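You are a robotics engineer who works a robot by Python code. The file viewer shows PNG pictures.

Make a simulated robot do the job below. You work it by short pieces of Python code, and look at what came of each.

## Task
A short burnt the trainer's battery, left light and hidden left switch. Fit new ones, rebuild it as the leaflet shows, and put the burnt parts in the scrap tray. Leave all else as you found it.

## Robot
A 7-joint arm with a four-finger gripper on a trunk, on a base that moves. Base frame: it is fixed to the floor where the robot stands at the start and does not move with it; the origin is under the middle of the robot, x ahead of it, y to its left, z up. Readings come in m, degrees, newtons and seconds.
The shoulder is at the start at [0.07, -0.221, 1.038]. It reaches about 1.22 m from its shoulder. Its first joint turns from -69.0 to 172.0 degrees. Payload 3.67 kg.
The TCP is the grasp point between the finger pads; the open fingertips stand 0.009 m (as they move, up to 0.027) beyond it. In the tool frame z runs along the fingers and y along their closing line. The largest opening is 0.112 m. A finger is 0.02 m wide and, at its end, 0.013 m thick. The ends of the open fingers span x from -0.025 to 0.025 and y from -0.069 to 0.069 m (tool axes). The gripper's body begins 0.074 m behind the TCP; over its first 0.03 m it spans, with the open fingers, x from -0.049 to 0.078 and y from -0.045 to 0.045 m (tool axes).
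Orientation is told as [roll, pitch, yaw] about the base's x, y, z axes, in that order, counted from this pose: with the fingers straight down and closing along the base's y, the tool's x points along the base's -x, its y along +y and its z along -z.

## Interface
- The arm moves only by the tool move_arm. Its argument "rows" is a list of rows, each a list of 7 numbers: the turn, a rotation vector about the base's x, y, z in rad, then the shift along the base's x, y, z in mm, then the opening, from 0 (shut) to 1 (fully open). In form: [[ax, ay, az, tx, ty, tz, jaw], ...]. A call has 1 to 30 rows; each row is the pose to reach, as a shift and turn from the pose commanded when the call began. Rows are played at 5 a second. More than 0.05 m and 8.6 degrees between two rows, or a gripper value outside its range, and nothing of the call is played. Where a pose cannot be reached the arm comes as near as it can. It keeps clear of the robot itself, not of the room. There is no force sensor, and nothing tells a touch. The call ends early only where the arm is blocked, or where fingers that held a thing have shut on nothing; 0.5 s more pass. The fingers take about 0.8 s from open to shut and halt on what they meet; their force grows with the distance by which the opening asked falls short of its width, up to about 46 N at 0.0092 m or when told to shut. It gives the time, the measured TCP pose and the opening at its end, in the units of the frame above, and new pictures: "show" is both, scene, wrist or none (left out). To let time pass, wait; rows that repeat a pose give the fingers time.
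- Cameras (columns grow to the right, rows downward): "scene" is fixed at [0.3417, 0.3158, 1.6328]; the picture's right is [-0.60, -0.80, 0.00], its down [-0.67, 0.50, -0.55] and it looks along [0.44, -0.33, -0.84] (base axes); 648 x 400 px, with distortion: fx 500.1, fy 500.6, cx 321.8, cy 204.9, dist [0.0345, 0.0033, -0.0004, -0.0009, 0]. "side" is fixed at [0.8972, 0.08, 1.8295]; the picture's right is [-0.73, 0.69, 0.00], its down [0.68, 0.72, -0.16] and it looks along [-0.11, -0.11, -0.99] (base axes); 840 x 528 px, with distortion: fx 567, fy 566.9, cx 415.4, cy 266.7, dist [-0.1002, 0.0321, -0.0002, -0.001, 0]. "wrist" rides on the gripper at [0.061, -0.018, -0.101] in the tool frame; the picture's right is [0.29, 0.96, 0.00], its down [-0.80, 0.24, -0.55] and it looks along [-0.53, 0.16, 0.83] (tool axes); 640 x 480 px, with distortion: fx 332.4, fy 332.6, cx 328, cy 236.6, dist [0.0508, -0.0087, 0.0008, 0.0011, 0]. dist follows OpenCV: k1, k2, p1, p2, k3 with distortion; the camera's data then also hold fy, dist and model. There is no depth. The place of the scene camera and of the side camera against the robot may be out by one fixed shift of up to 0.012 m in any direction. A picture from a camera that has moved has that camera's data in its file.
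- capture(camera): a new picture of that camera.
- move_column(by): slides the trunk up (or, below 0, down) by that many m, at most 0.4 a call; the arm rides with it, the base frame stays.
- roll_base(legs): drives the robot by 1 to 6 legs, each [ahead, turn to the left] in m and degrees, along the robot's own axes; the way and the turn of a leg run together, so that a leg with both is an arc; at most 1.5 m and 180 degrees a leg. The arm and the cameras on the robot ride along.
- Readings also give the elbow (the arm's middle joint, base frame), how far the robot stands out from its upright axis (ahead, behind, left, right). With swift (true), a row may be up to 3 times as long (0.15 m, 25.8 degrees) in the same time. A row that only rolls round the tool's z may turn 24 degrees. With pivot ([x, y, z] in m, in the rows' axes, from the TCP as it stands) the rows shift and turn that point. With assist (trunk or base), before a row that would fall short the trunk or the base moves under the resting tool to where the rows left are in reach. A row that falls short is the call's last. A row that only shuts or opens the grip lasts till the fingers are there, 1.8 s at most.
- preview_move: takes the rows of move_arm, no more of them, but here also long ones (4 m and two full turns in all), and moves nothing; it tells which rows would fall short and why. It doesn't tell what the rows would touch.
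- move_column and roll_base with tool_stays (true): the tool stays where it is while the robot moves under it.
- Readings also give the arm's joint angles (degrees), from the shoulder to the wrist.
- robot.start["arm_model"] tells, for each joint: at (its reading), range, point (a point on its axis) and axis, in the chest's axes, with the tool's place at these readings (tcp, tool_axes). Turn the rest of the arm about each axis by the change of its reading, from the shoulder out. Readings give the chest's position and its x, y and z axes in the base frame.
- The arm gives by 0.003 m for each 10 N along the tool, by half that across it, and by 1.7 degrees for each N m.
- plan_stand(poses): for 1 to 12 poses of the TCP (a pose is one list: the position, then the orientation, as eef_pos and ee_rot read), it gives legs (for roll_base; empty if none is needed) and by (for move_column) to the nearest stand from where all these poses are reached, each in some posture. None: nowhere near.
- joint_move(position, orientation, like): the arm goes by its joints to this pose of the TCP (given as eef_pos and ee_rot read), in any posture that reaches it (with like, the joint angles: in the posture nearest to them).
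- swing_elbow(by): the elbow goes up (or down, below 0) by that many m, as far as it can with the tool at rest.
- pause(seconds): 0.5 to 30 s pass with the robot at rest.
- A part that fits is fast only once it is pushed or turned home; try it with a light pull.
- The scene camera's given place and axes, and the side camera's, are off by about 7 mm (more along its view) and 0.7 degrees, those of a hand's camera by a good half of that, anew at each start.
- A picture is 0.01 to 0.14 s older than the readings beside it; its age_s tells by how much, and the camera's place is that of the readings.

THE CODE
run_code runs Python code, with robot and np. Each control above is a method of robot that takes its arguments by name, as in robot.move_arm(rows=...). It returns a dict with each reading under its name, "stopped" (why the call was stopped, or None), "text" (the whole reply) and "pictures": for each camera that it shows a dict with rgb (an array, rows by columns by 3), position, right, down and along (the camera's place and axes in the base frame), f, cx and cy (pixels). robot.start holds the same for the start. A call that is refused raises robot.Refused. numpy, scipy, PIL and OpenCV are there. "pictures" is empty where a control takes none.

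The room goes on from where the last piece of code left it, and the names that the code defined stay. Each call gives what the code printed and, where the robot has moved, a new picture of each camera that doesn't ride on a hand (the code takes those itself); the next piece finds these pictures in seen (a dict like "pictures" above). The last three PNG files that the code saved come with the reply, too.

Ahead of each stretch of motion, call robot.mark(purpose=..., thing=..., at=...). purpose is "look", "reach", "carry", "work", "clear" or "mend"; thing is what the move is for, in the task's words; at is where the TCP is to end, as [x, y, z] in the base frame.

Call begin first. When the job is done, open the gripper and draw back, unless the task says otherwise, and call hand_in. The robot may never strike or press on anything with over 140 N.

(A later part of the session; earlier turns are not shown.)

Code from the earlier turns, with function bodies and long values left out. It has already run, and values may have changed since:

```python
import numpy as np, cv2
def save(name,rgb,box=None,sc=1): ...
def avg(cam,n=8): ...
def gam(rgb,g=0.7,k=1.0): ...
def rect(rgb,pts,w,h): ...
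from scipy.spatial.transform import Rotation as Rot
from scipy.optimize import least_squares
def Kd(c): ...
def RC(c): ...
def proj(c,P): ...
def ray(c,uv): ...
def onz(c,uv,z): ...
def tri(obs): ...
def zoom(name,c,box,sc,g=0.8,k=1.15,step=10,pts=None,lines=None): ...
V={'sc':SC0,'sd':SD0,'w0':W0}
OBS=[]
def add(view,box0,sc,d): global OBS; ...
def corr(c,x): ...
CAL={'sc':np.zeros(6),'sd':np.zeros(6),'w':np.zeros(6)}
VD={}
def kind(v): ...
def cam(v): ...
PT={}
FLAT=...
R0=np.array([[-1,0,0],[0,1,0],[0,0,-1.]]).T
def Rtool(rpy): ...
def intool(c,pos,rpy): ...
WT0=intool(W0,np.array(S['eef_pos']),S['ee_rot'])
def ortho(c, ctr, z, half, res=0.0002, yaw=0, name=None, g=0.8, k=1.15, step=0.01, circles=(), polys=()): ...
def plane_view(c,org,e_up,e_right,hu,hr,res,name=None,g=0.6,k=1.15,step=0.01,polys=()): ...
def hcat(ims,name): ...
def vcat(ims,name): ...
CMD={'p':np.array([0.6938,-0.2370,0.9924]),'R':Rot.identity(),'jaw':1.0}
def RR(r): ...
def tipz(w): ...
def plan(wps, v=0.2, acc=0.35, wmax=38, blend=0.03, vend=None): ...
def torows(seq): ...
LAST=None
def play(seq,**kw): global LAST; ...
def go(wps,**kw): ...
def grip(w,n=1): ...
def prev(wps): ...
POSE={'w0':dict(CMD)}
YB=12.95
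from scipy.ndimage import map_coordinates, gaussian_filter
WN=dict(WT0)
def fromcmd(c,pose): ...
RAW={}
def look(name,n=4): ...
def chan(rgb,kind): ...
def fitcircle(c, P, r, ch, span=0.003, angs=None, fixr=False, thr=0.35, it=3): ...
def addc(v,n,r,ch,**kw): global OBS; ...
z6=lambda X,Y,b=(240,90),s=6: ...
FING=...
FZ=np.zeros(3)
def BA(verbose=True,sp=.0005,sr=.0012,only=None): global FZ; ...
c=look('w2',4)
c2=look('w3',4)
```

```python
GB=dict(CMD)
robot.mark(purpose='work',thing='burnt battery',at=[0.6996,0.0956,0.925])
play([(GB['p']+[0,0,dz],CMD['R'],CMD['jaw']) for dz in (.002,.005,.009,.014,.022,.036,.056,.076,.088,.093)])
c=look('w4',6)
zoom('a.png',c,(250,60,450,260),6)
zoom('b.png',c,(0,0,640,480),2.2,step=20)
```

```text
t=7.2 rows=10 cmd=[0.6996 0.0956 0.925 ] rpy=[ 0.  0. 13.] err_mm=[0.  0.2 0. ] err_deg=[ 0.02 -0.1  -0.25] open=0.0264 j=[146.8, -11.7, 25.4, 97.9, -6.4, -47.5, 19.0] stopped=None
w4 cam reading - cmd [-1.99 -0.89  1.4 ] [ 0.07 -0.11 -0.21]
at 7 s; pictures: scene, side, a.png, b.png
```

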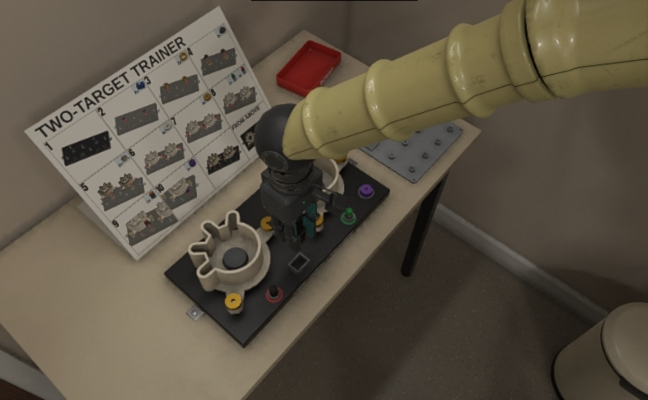

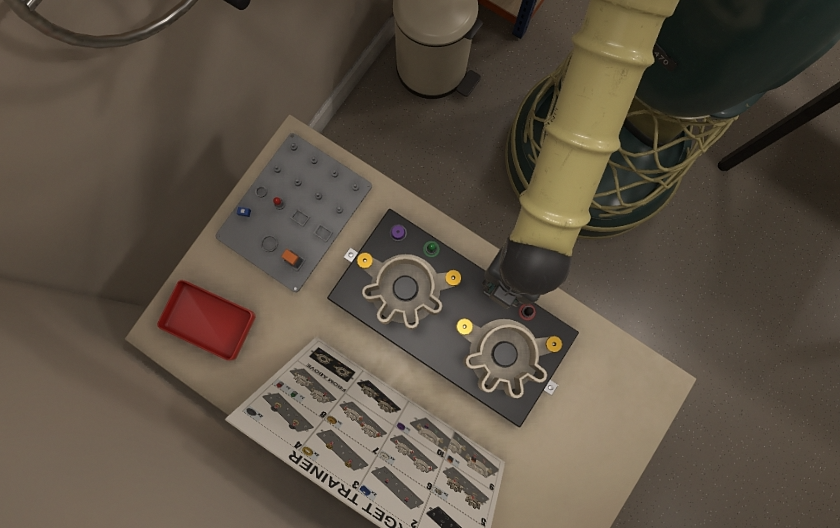

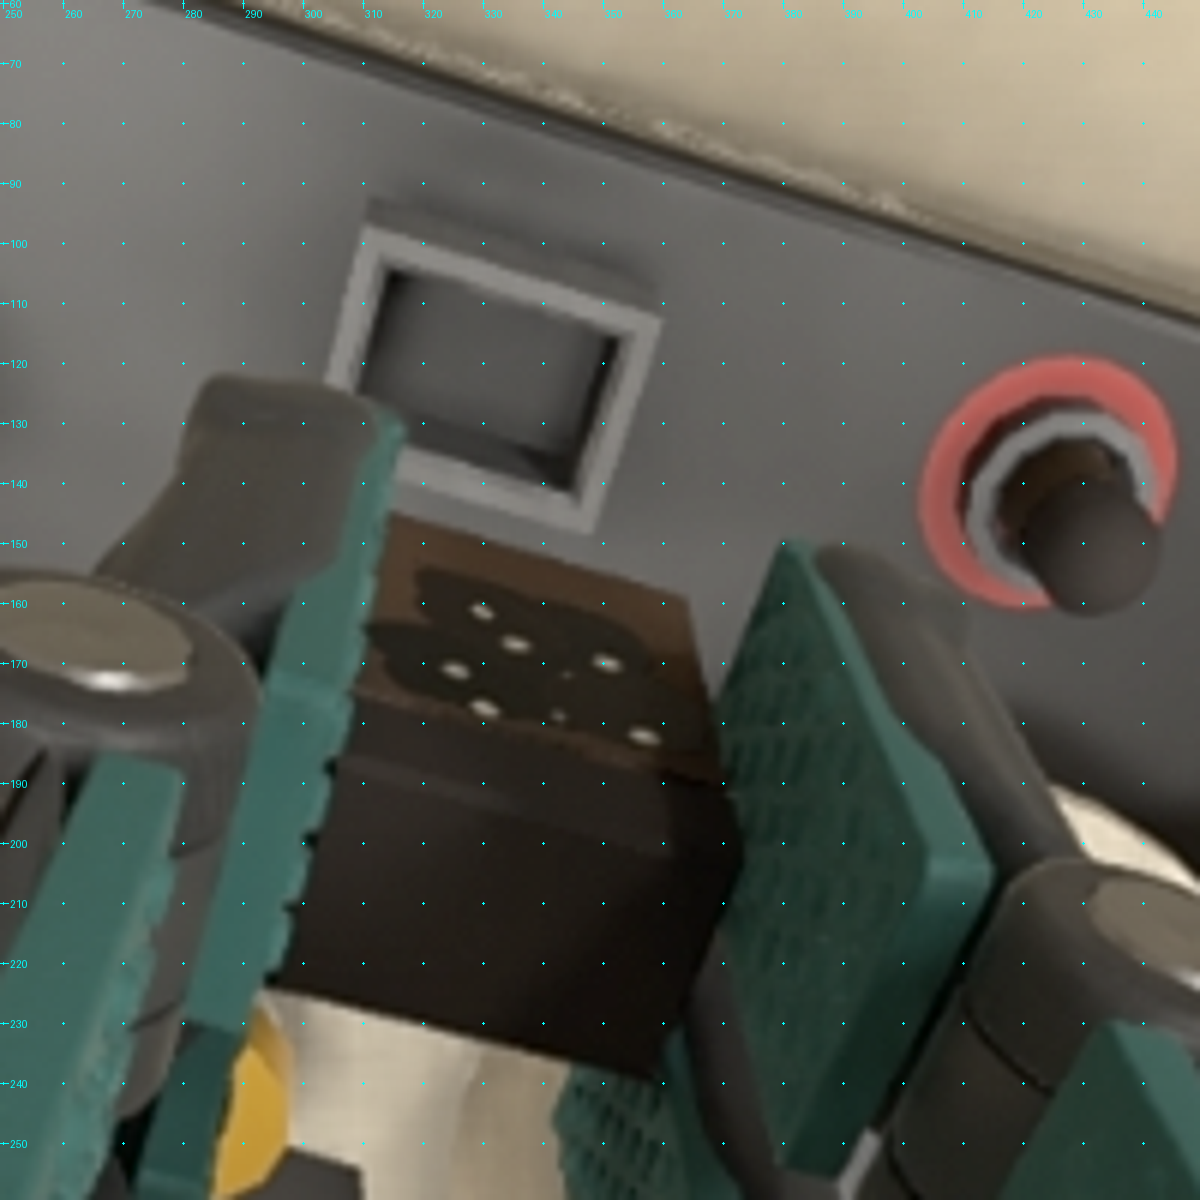

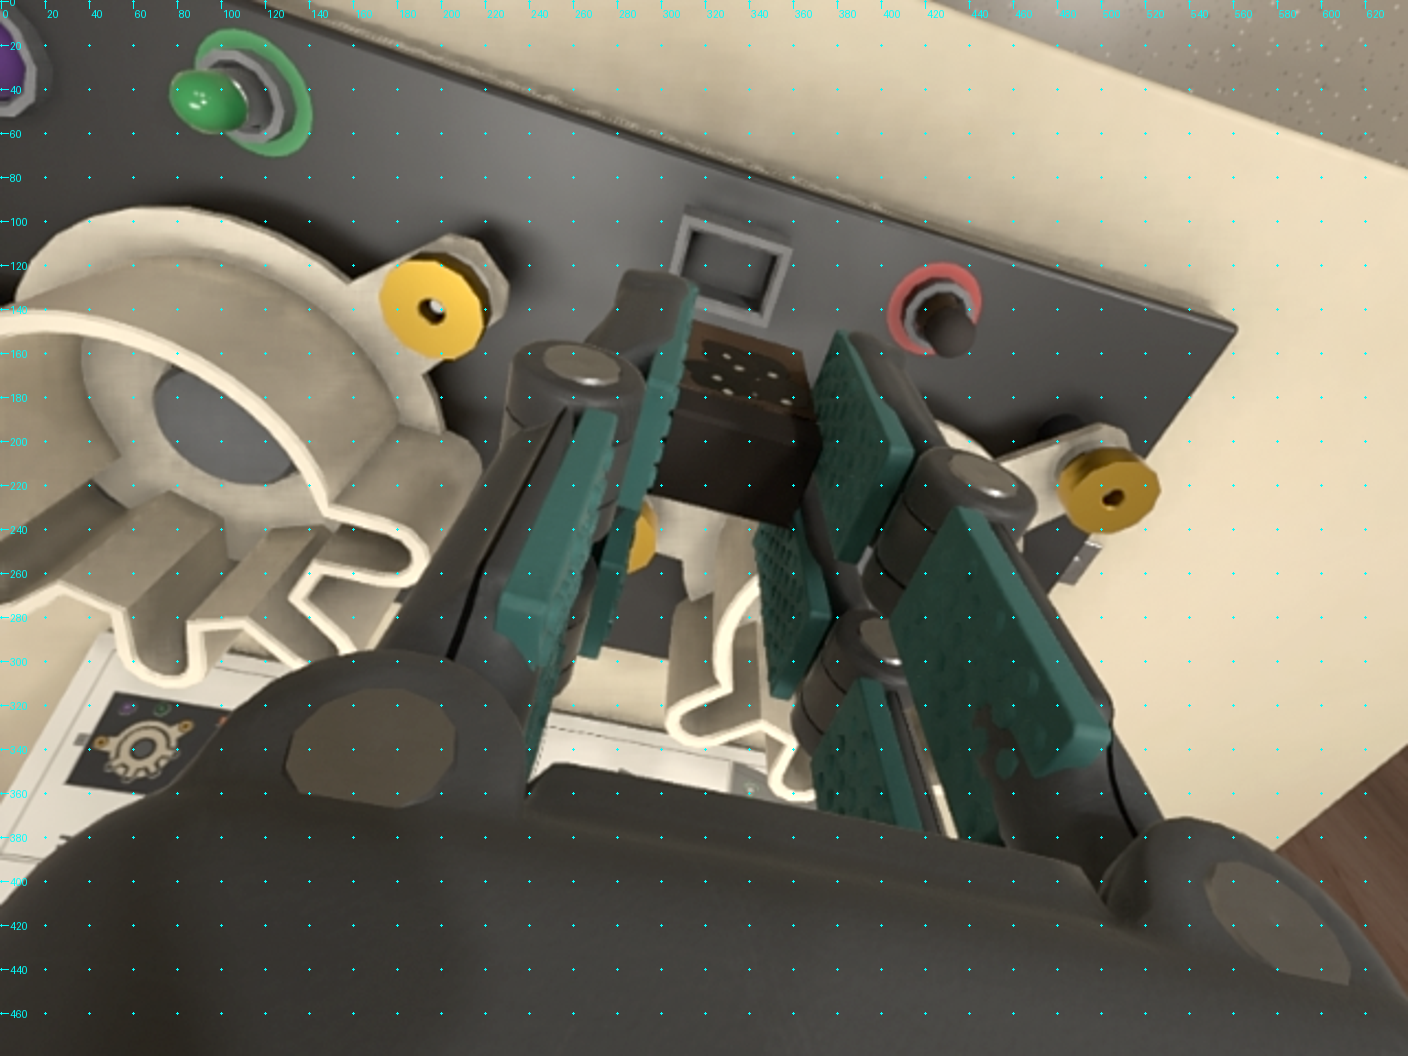

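```python
add('w4',(250,60),6,dict(bs1=(364,225),bs2=(663,320),bs3=(591,534),bi1=(387,266),bi2=(621,340),bi3=(573,491)))
add('w1',(240,90),6,dict(bs1=(441,108),bs2=(771,209),bi1=(460,140),bi2=(739,226)))
addc('w4','nLL',0.0138,'y',angs=range(-130,130,5));addc('w4','gring',0.0156,'g',angs=range(40,240,5));addc('w4','rring',0.0156,'r',angs=range(90,350,5));addc('w4','nRL',0.0138,'y')
addc('w2','nLL',0.0138,'y',angs=range(-110,110,5));addc('w2','rring',0.0156,'r',angs=range(90,290,5));addc('w2','nRL',0.0138,'y')
BA(only=['nLL','nLR','nRL','rring','gring','bs1','bs2','bi1','bi2','obat'])
for v in('w1','w2','w4'): print(v,np.round((RAW[v]['position']-V[v]['position'])*1000,2))
TY=22.
tc=np.array([1.128,-0.237]); tyv=np.array([-np.sin(np.radians(TY)),np.cos(np.radians(TY))]); txv=np.array([tyv[1],-tyv[0]])
pb=tc-0.04*tyv-0.016*txv
prev([((*pb,0.90),[0,-17,TY]),((*pb,0.815),[0,-17,TY])])
prev([((*pb,0.90),[0,-14,TY]),((*pb,0.815),[0,-14,TY])])
```

```text
w4 nLL d [-0.75 -1.79] r 13.67 45 0.11 [505.2 226.3]
w4 gring d [-0.42 -1.11] r 15.53 40 0.04 [115.2  42.9]
w4 rring d [-0.81 -1.2 ] r 15.64 49 0.04 [424.  140.6]
w4 nRL d [-0.61 -1.2 ] r 13.82 72 0.08 [196.  141.1]
w2 nLL d [-1.88 -0.97] r 14.05 31 0.11 [597.  330.3]
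w2 rring d [-1.31 -0.82] r 15.7 32 0.04 [467.5 197.6]
w2 nRL d [-0.6 -1.5] r 13.86 72 0.11 [113.7 219. ]
cost 43.106469687231154 142 FZ [0.3341 0.4072 0.431 ]
sc [ 3.0957  1.6369 -0.2411] [ 0.0193 -0.2731  0.2656] +- [2.724  2.5538 2.3713]
sd [ 4.546  -2.0118 -6.5787] [-0.2917 -0.217   0.2332] +- [3.7263 3.6194 2.3119]
w [-1.1898 -0.2501 -2.7667] [ 0.2126  0.1188 -0.0413] +- [0.3692 0.687  1.1332]
w0 [-0.04  0.13 -0.05] [0.025 0.02  0.023]; w1 [-0.46 -0.8   0.02] [-0.054 -0.005  0.025]; w2 [ 0.64  0.38 -0.31] [ 0.018  0.004 -0.057]; w4 [-0.1   0.25  0.21] [ 0.019 -0.014  0.006]; 
bi1 [0.7022 0.0825 0.747 ] [ 4.3  1.6 19.6] w4:[-0.4  0.1] w1:[ 0.3 -0.1]
bi2 [0.6839 0.1051 0.802 ] [ 2.5  2.8 13.2] w4:[ 1.1 -0.5] w1:[-0.8  0.4]
bs1 [0.6884 0.0747 0.8009] [ 2.9  1.  13.5] w4:[-0.2  0.1] w1:[ 0.2 -0.1]
bs2 [0.6816 0.1087 0.7957] [ 1.9  2.3 10.5] w4:[-0.1  0.1] w1:[ 0.1 -0.1]
gring [ 0.7263 -0.0456  0.7804] [0.7 0.6 1.5] sd:[-0.   0.5] sc:[-0.   0.1] w1:[-0. -0.] w0:[-0.3 -0.2] w4:[ 0.1 -0.1]
nLL [0.6917 0.2346 0.8255] [0.6 0.8 1.4] sd:[-0.1  0.1] sc:[0.2 0. ] w1:[ 0.2 -0.4] w4:[ 0.2 -0. ] w2:[-0.2  0.4]
nLR [0.7865 0.1018 0.8256] [0.8 0.6 1.5] sd:[-0.   0.1] sc:[0.1 0. ] w1:[ 0. -0.]
nRL [0.7405 0.0249 0.8257] [0.7 0.4 1.5] sd:[-0.1  0.1] sc:[-0.  -0.1] w0:[-0.  -0.1] w1:[-0.2 -0.1] w4:[0.  0.1] w2:[ 0.2 -0. ]
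obat [0.6987 0.0946 0.8228] [0.7 0.5 1.8] sd:[ 0.2 -0.3] sc:[-0.2  0.4] w1:[-0.3  0.2]
rring [0.6777 0.1642 0.7803] [0.6 0.6 1.5] sd:[-0.1  0.4] sc:[0.1 0.2] w1:[ 0.  -0.1] w4:[-0.3  0.2] w2:[ 0.  -0.2]
w1 [-1.89 -1.39 -0.4 ]
w2 [-0.19 -1.19  0.8 ]
w4 [-1.99 -0.89  1.4 ]
every row is in reach
would fall short: row 1, 2 (row 1: the arm is stretched; short by 0.016 m and 0.0 degrees; no clear posture reaches the last pose from here; it does with the base 0.1 m ahead and 0.0 to the left; it does with the tool turned by [11.0, -28.0, 0.0] degrees about the base axes; with assist the robot looks for a place from which the rows are in reach)
at 7 s; pictures: scene, side
```

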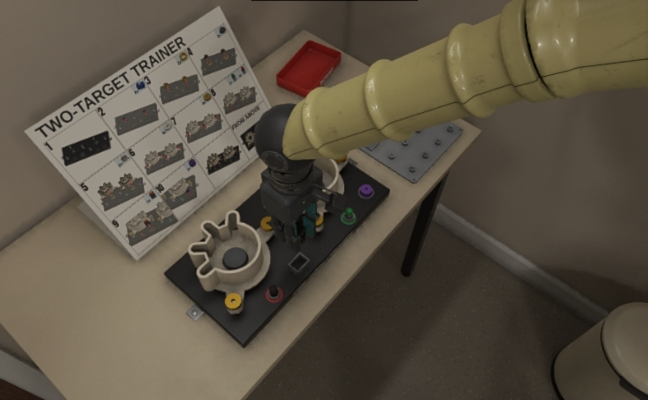

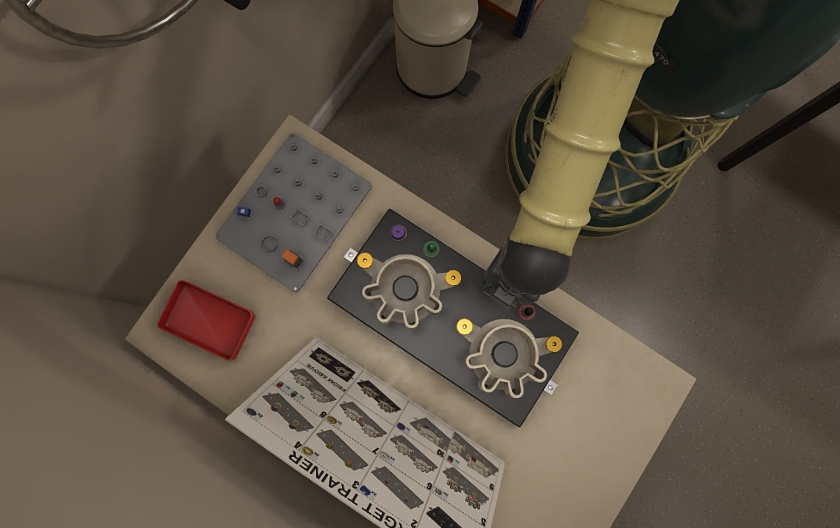

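```python
pb=tc-0.035*tyv-0.016*txv
robot.mark(purpose='carry',thing='burnt battery to the scrap tray',at=[*pb,0.816])
go([((0.76,0.04,0.95),[0,-3,YB],None),((1.07,-0.235,0.925),[0,-18,TY],None),((*pb,0.865),[0,-19,TY],None)],v=0.22,blend=0.05)
c=look('w5',4)
zoom('b.png',c,(0,0,640,480),2.2,step=20)
```

```text
t=11.7 rows=17 cmd=[ 1.1263 -0.2754  0.865 ] rpy=[ -0. -19.  22.] err_mm=[1.7 0.2 0.4] err_deg=[-0.04  0.09 -0.  ] open=0.0264 j=[102.6, 8.7, 21.0, 23.1, -14.9, -63.8, -24.4] stopped=None
w5 cam reading - cmd [ 0.25 -1.24  1.46] [-0.02  0.27 -0.01]
at 12 s; pictures: scene, side, b.png
```

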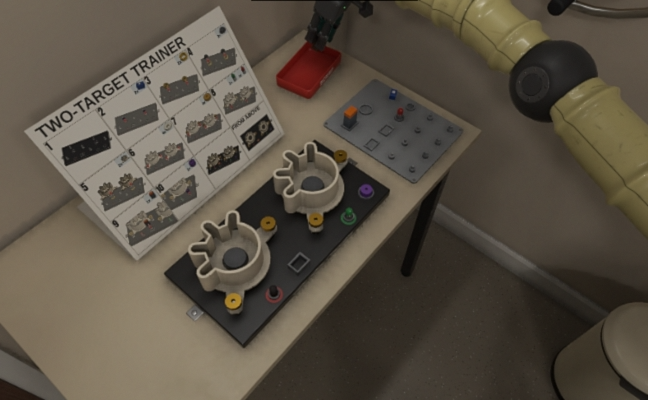

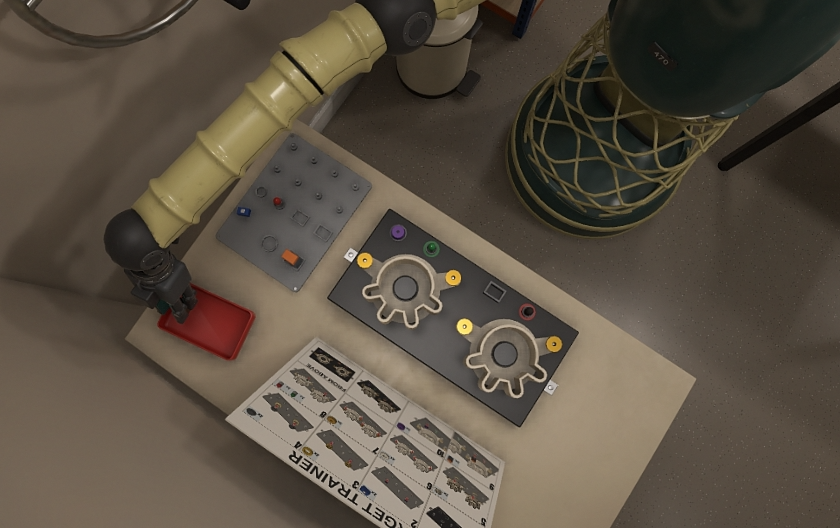

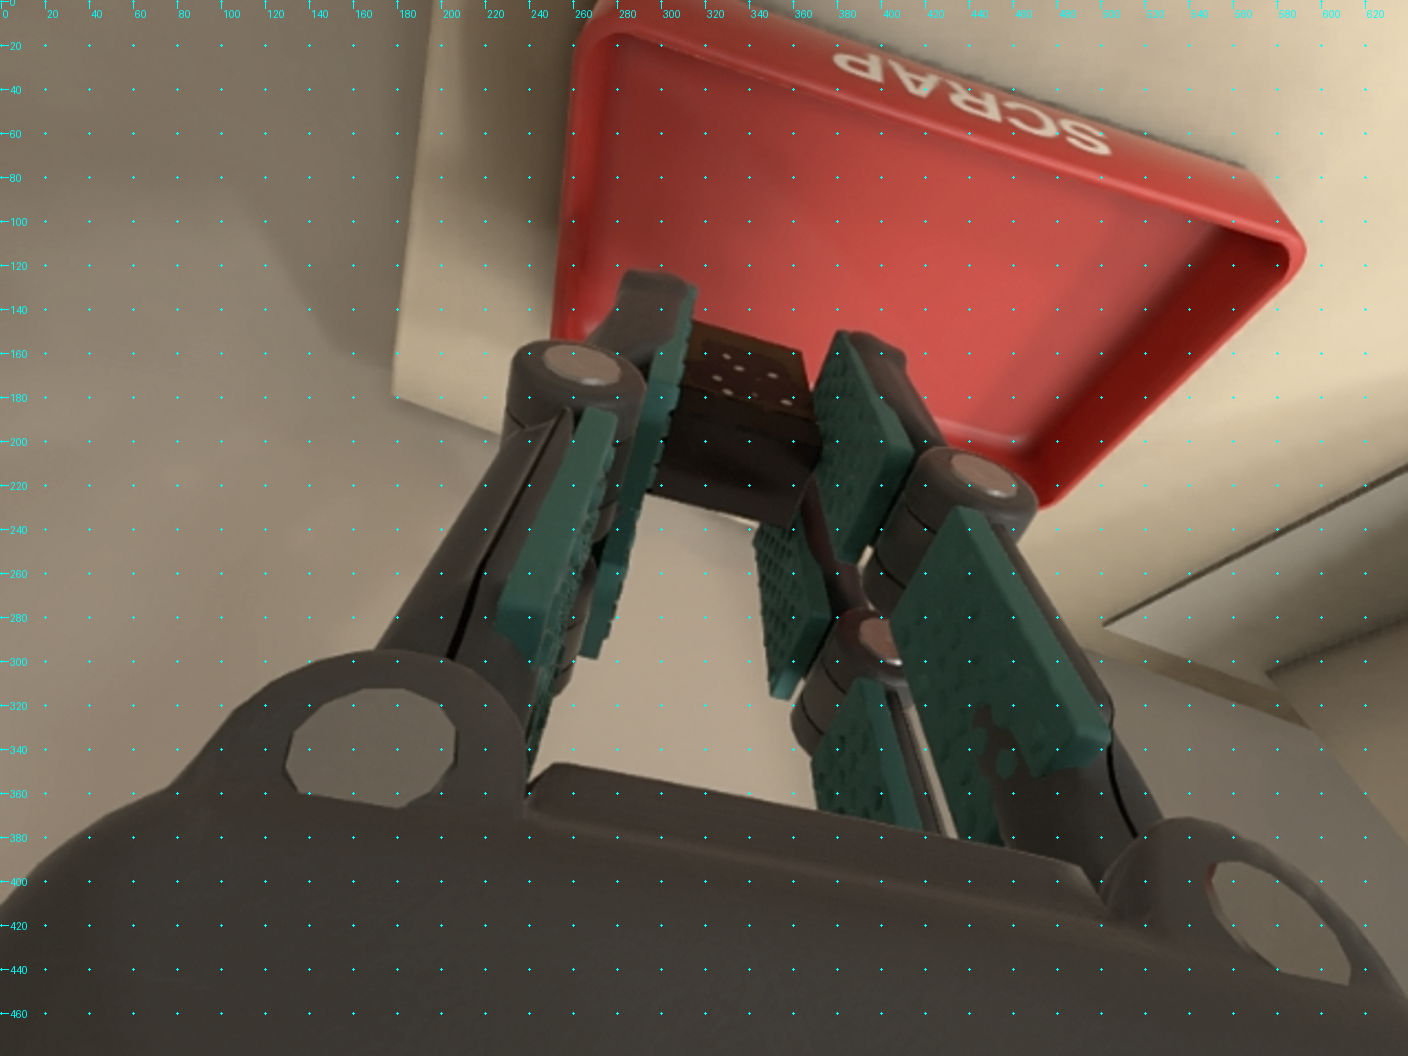

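```python
hcat([ortho(cam('w5'),tc,0.791,(0.07,0.1),0.0003,TY),ortho(cam('sd'),tc,0.791,(0.07,0.1),0.0003,TY)],'a.png')
hcat([ortho(cam('w5'),tc,0.759,(0.07,0.1),0.0003,TY),ortho(cam('sc'),tc,0.759,(0.07,0.1),0.0003,TY)],'b.png')
# where would the leaflet appear on the way back?
LBL=np.array([0.9015,0.335,0.759]);LBR=np.array([0.999,-0.074,0.760]);LTR=np.array([1.146,-0.04,1.021])
def lf(u,v): return LBL+u*(LBR-LBL)+v*(LTR-LBR)
for p,r in [((0.85,0.03,0.96),[0,-19,TY]),((0.88,0.02,0.97),[0,-19,TY]),((0.83,0.04,0.97),[0,-25,TY]),((0.86,0.02,0.97),[0,-28,TY])]:
    c=fromcmd(V['w1'],{'p':np.array(p),'R':RR(r)})
    print(p,r,[tuple(np.round(proj(c,lf(u,v))[0])) for u,v in [(.62,.46),(.38,.46),(.38,.75),(.62,.75),(.86,.46),(.14,.18)]])
```

```text
(0.85, 0.03, 0.96) [0, -19, 22.0] [(np.float64(276.0), np.float64(282.0)), (np.float64(368.0), np.float64(310.0)), (np.float64(345.0), np.float64(398.0)), (np.float64(244.0), np.float64(376.0)), (np.float64(163.0), np.float64(249.0)), (np.float64(466.0), np.float64(261.0))]
(0.88, 0.02, 0.97) [0, -19, 22.0] [(np.float64(303.0), np.float64(265.0)), (np.float64(397.0), np.float64(295.0)), (np.float64(374.0), np.float64(385.0)), (np.float64(273.0), np.float64(361.0)), (np.float64(191.0), np.float64(229.0)), (np.float64(494.0), np.float64(247.0))]
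(0.83, 0.04, 0.97) [0, -25, 22.0] [(np.float64(264.0), np.float64(253.0)), (np.float64(353.0), np.float64(281.0)), (np.float64(329.0), np.float64(359.0)), (np.float64(236.0), np.float64(338.0)), (np.float64(158.0), np.float64(221.0)), (np.float64(450.0), np.float64(236.0))]
(0.86, 0.02, 0.97) [0, -28, 22.0] [(np.float64(300.0), np.float64(240.0)), (np.float64(388.0), np.float64(269.0)), (np.float64(362.0), np.float64(348.0)), (np.float64(271.0), np.float64(326.0)), (np.float64(193.0), np.float64(206.0)), (np.float64(488.0), np.float64(223.0))]
at 12 s; pictures: a.png, b.png
```

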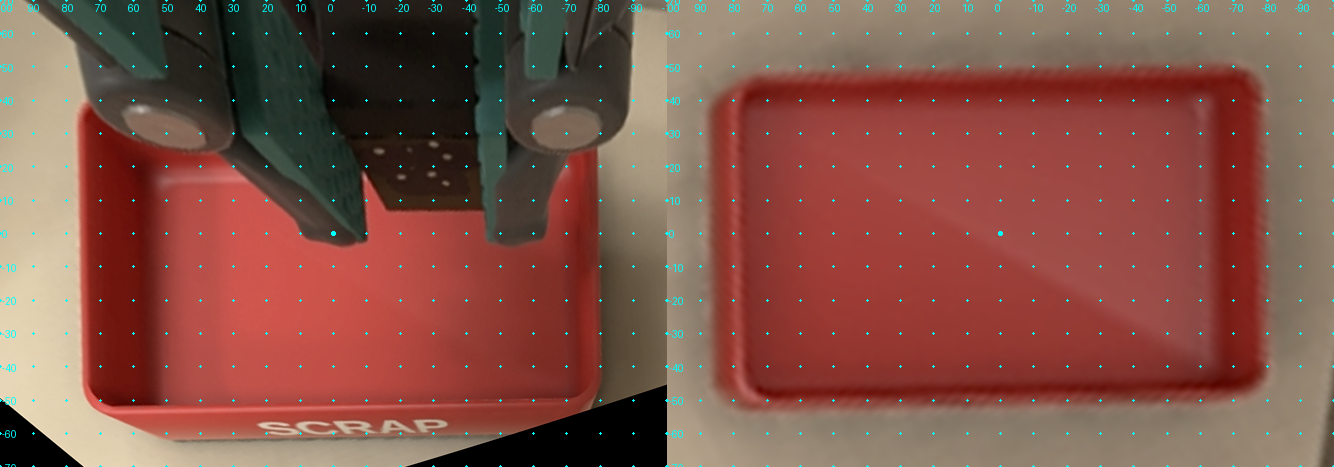

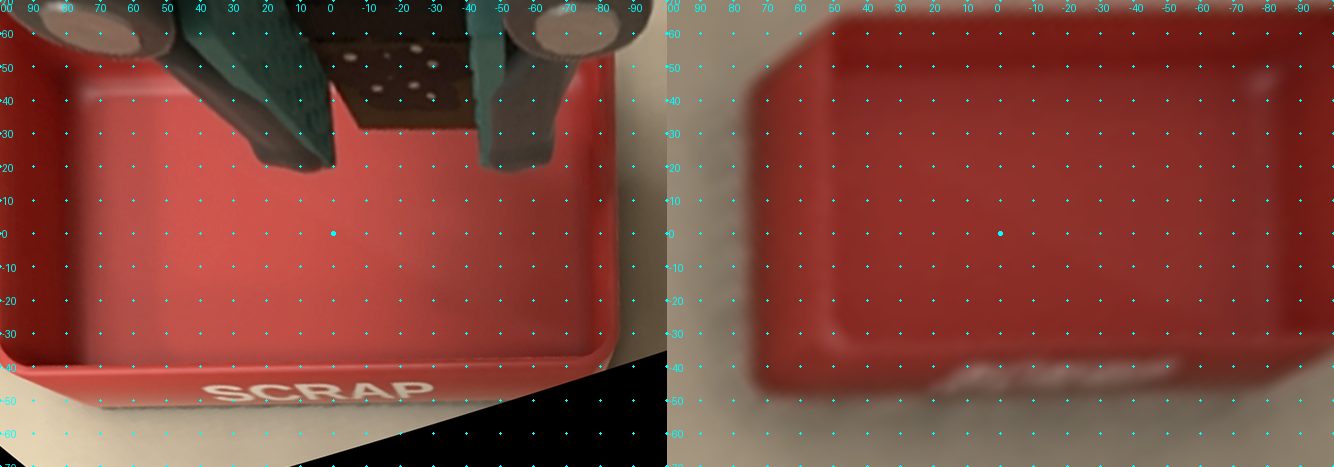

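```python
go([((*pb,0.8155),[0,-17.5,TY],None)],v=0.1,acc=0.25)
robot.mark(purpose='clear',thing='burnt battery',at=[pb[0]-0.018,pb[1]-0.007,0.875])
grip(0.042)
go([((pb[0]-0.018,pb[1]-0.007,0.875),[0,-19,TY],None)],v=0.15)
robot.mark(purpose='reach',thing='burnt left light',at=[0.6777,0.1642,0.82])
go([((1.05,-0.22,0.94),[0,-21,TY],0.055),((0.87,0.01,0.97),[0,-24,TY],0.08)],v=0.22,blend=0.05)
c=look('w6',8)
save('a.png',gam(np.ascontiguousarray(c['rgb'][::-1,::-1]),1.0,1.0),(100,80,500,420),3.6)
```

```text
t=13.1 rows=5 cmd=[ 1.1263 -0.2754  0.8155] rpy=[ -0.  -17.5  22. ] err_mm=[ 1.7 -0.5  0.3] err_deg=[ 0.13 -0.06  0.03] open=0.0264 j=[98.3, 8.0, 20.8, 19.8, -14.6, -63.8, -25.0] stopped=None
t=13.7 rows=1 cmd=[ 1.1263 -0.2754  0.8155] rpy=[ -0.  -17.5  22. ] err_mm=[ 1.8 -0.6  0. ] err_deg=[ 0.13 -0.06  0.03] open=0.0415 j=[98.3, 8.0, 20.8, 19.8, -14.6, -63.8, -25.1] stopped=None
t=15.1 rows=5 cmd=[ 1.1083 -0.2824  0.875 ] rpy=[  0. -19.  22.] err_mm=[ 1.3 -0.6 -0.1] err_deg=[ 0.1   0.26 -0.04] open=0.0415 j=[108.2, 11.0, 19.6, 34.1, -15.0, -58.9, -23.3] stopped=None
t=18.2 rows=13 cmd=[0.87 0.01 0.97] rpy=[ -0. -24.  22.] err_mm=[0.2 0.5 1.3] err_deg=[ 0.12 -0.06 -0.06] open=0.0796 j=[142.6, -2.7, 19.4, 90.7, -13.7, -29.6, 3.7] stopped=None
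w6 cam reading - cmd [-0.79 -0.15  1.54] [ 0.04  0.02 -0.06]
at 18 s; pictures: scene, side, a.png
```

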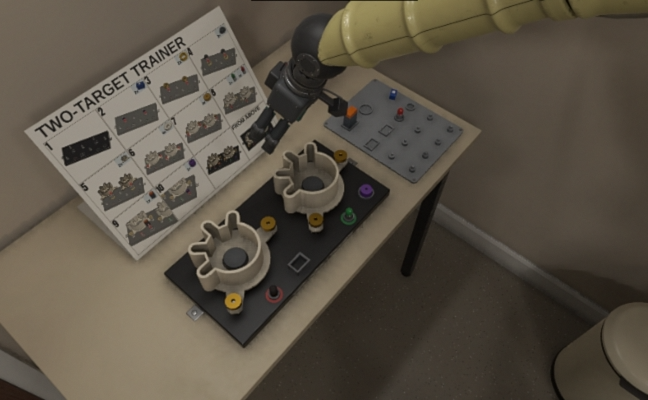

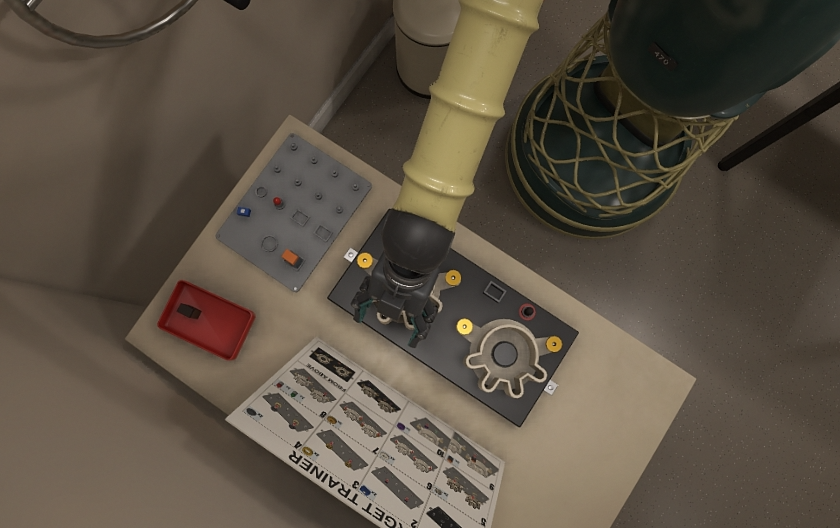

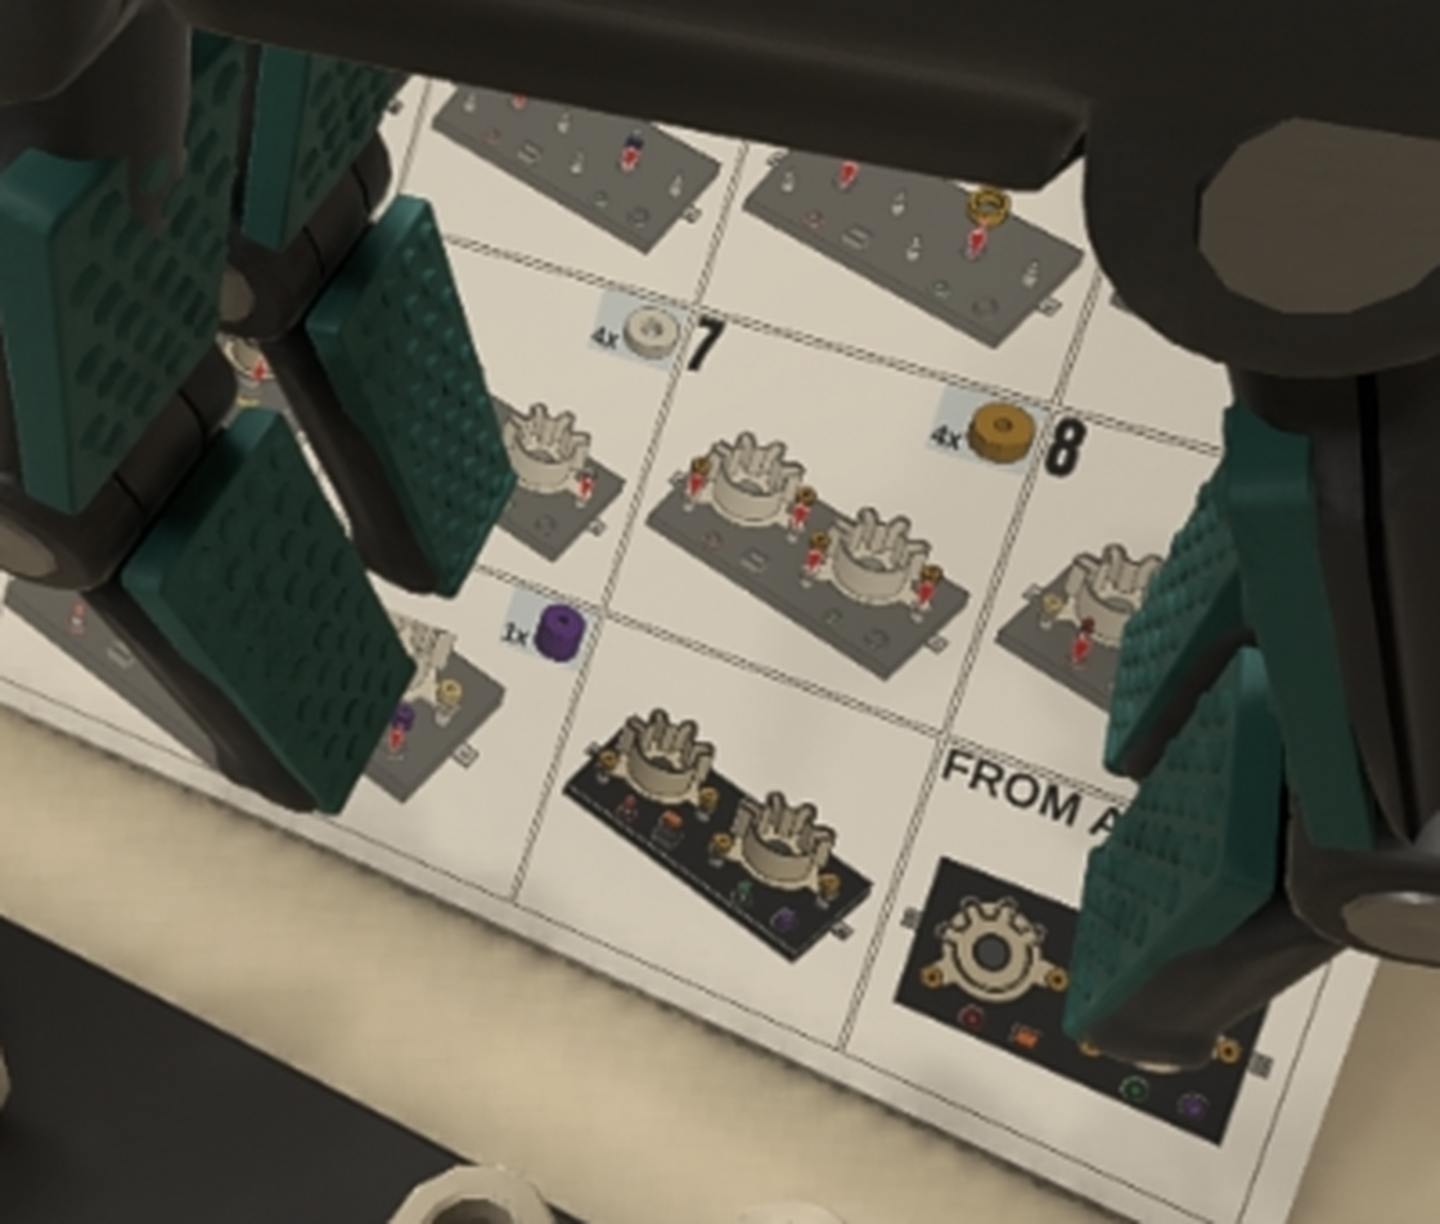

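```python
SD1=avg('side',8); SC1=avg('scene',8)
go([((0.70,0.148,0.945),[0,-2,YB],0.045),((0.6777,0.1642,0.915),YB,0.036),((0.6777,0.1642,0.865),YB,0.032)],v=0.2,blend=0.04)
c=look('w7',6)
zoom('a.png',c,(250,80,450,280),6)
def side_view(c,P,hu=0.03,hr=0.025,res=0.0001,**kw):
    d=np.array(P)-c['position']; d[2]=0; d/=np.linalg.norm(d); er=np.cross(d,[0,0,1.])
    return plane_view(c,P,(0,0,1),er,hu,hr,res,step=0.005,**kw)
zoom('b.png',c,(0,0,640,480),2.2,step=20)
addc('w7','rring',0.0156,'r',angs=range(80,280,5))
```

```text
t=21.5 rows=11 cmd=[0.6777 0.1642 0.865 ] rpy=[-0.   0.  12.9] err_mm=[ 1.1  0.8 -0.6] err_deg=[ 0.02 -0.1  -0.15] open=0.0338 j=[140.3, -13.4, 32.3, 96.5, -16.0, -44.2, 31.9] stopped=None
w7 cam reading - cmd [-1.09 -0.39 -0.1 ] [-0.07 -0.24 -0.07]
w7 rring d [-0.01 -0.41] r 15.63 40 0.03 [329.7 149. ]
at 22 s; pictures: scene, side, a.png, b.png
```

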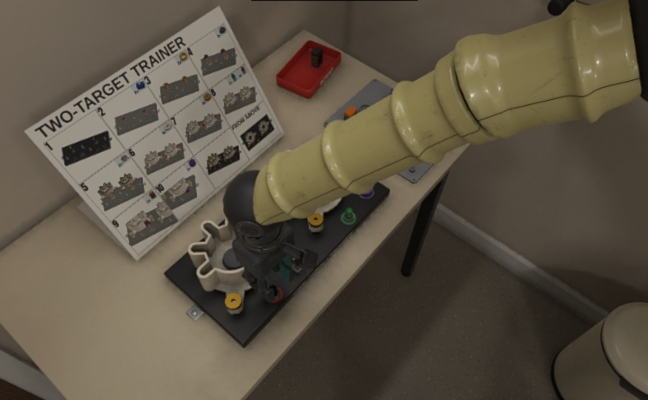

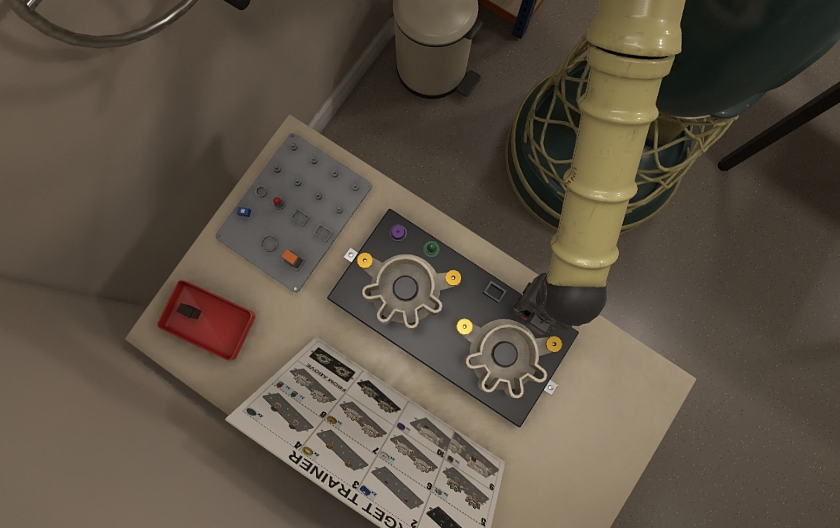

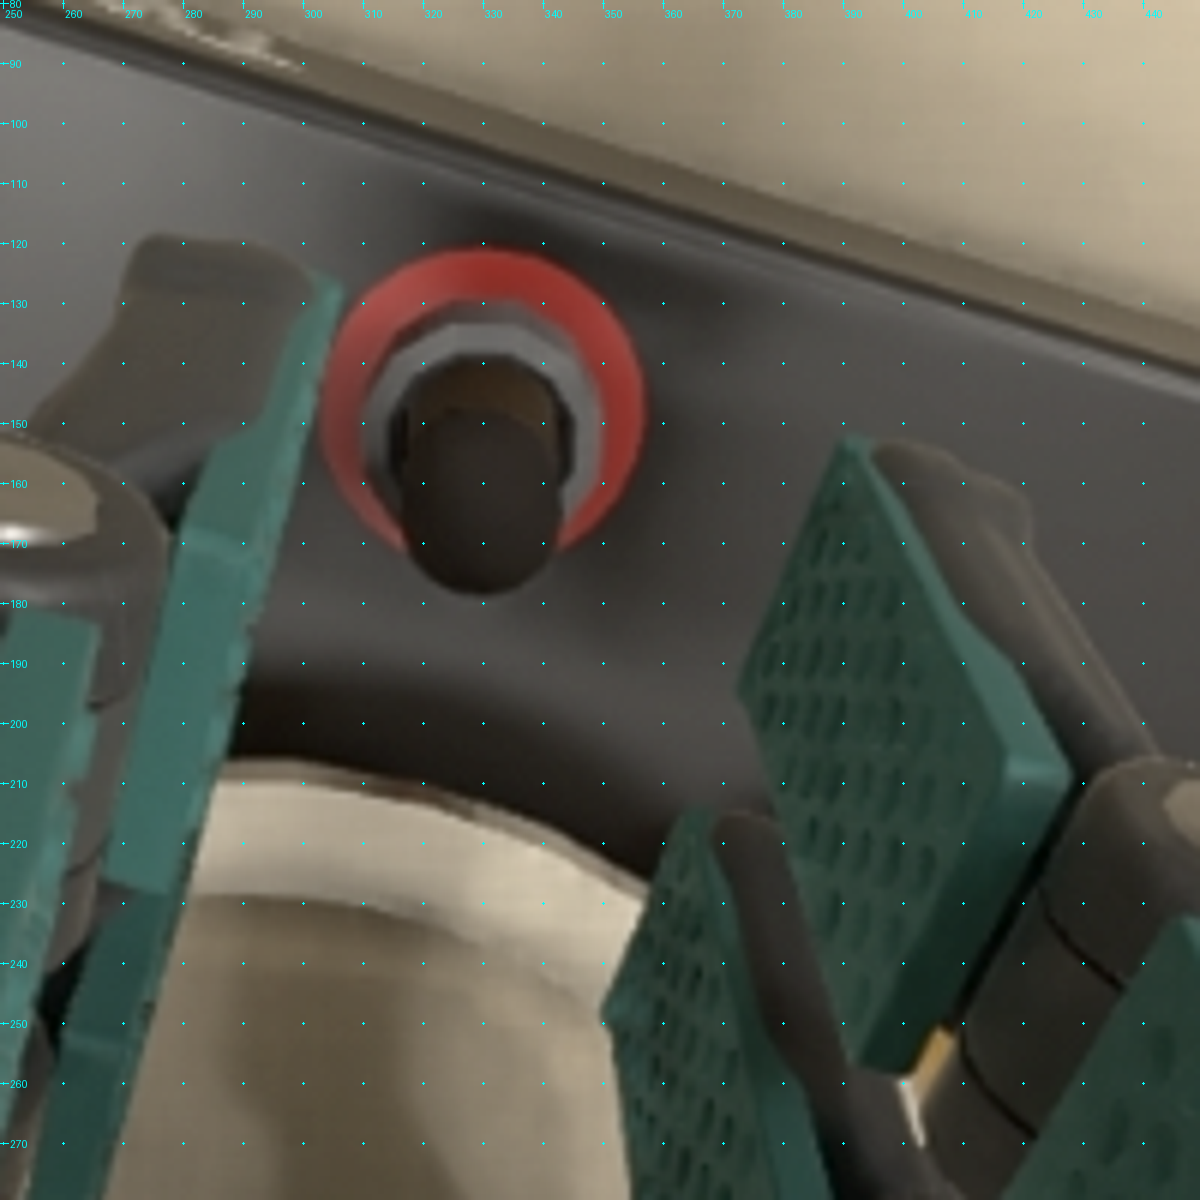

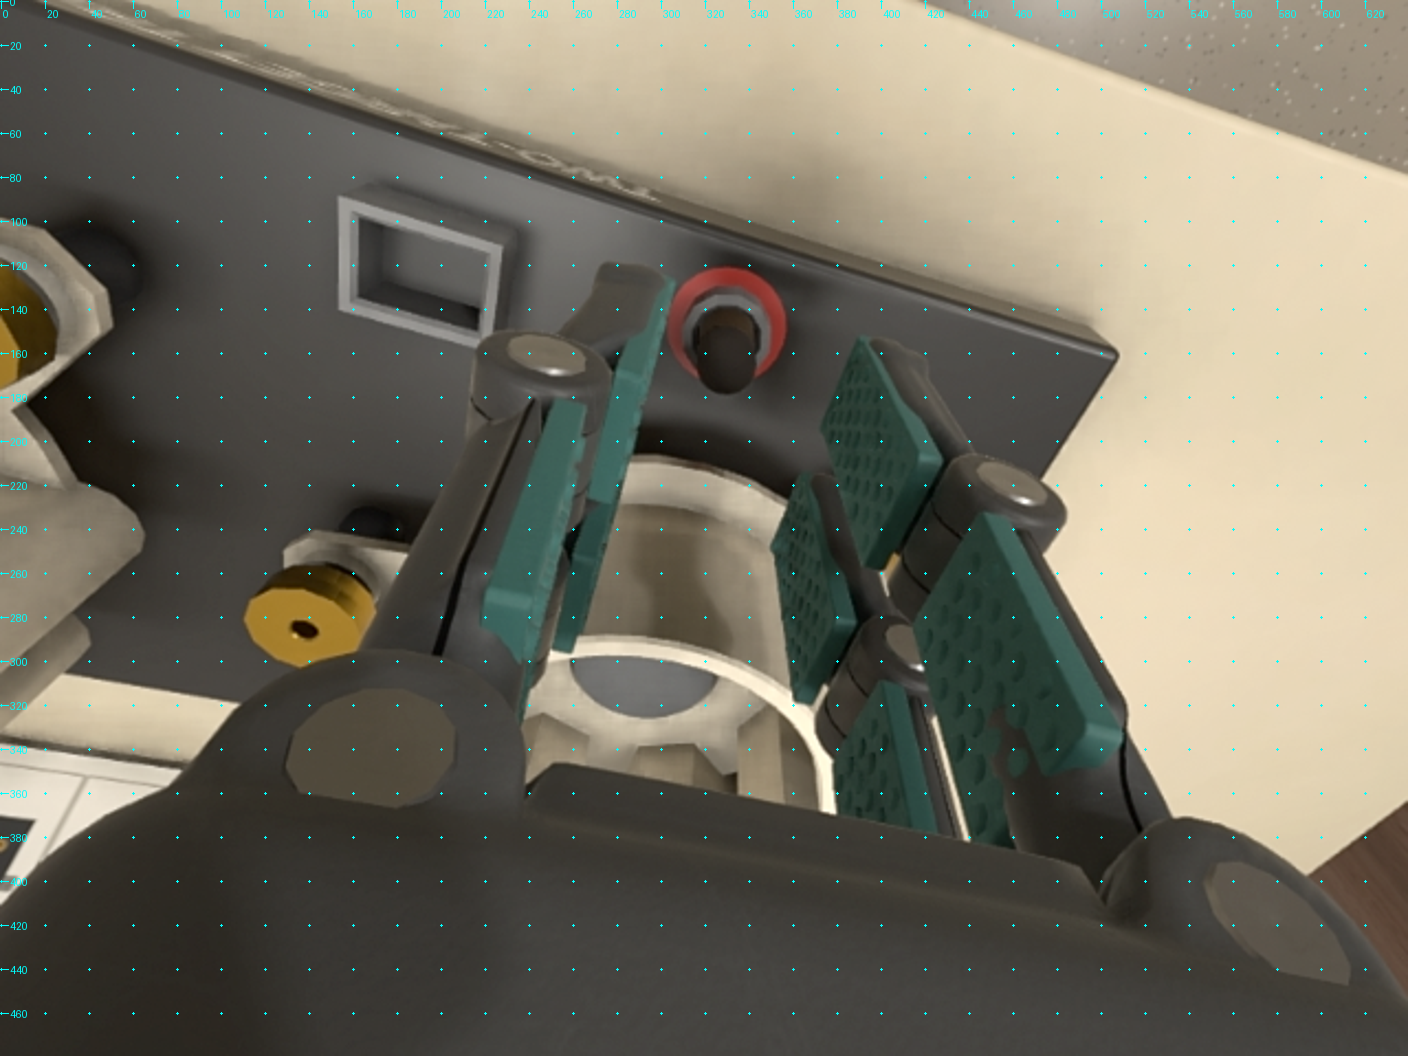

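```python
addc('w7','nLR',0.0138,'y',angs=range(130,360,5))
zoom('a.png',V['w7'],(140,70,250,170),10)
hcat([side_view(cam(v),PT[n]+[0,0,0.015],res=0.00012,hr=0.02) for v,n in [('w3','rring'),('w1','gring'),('w7','rring'),('w4','gring')]],'b.png')
hcat([side_view(cam(v),PT[n]+[0,0,-0.01],res=0.00012,hr=0.02,hu=0.04) for v,n in [('w3','nLL'),('w3','nRL'),('w1','nLR'),('w7','nLR')]],'c.png')
```

```text
w7 nLR d [ 0.52 -0.55] r 13.91 40 0.1 [137.8 286.1]
at 22 s; pictures: a.png, b.png, c.png
```

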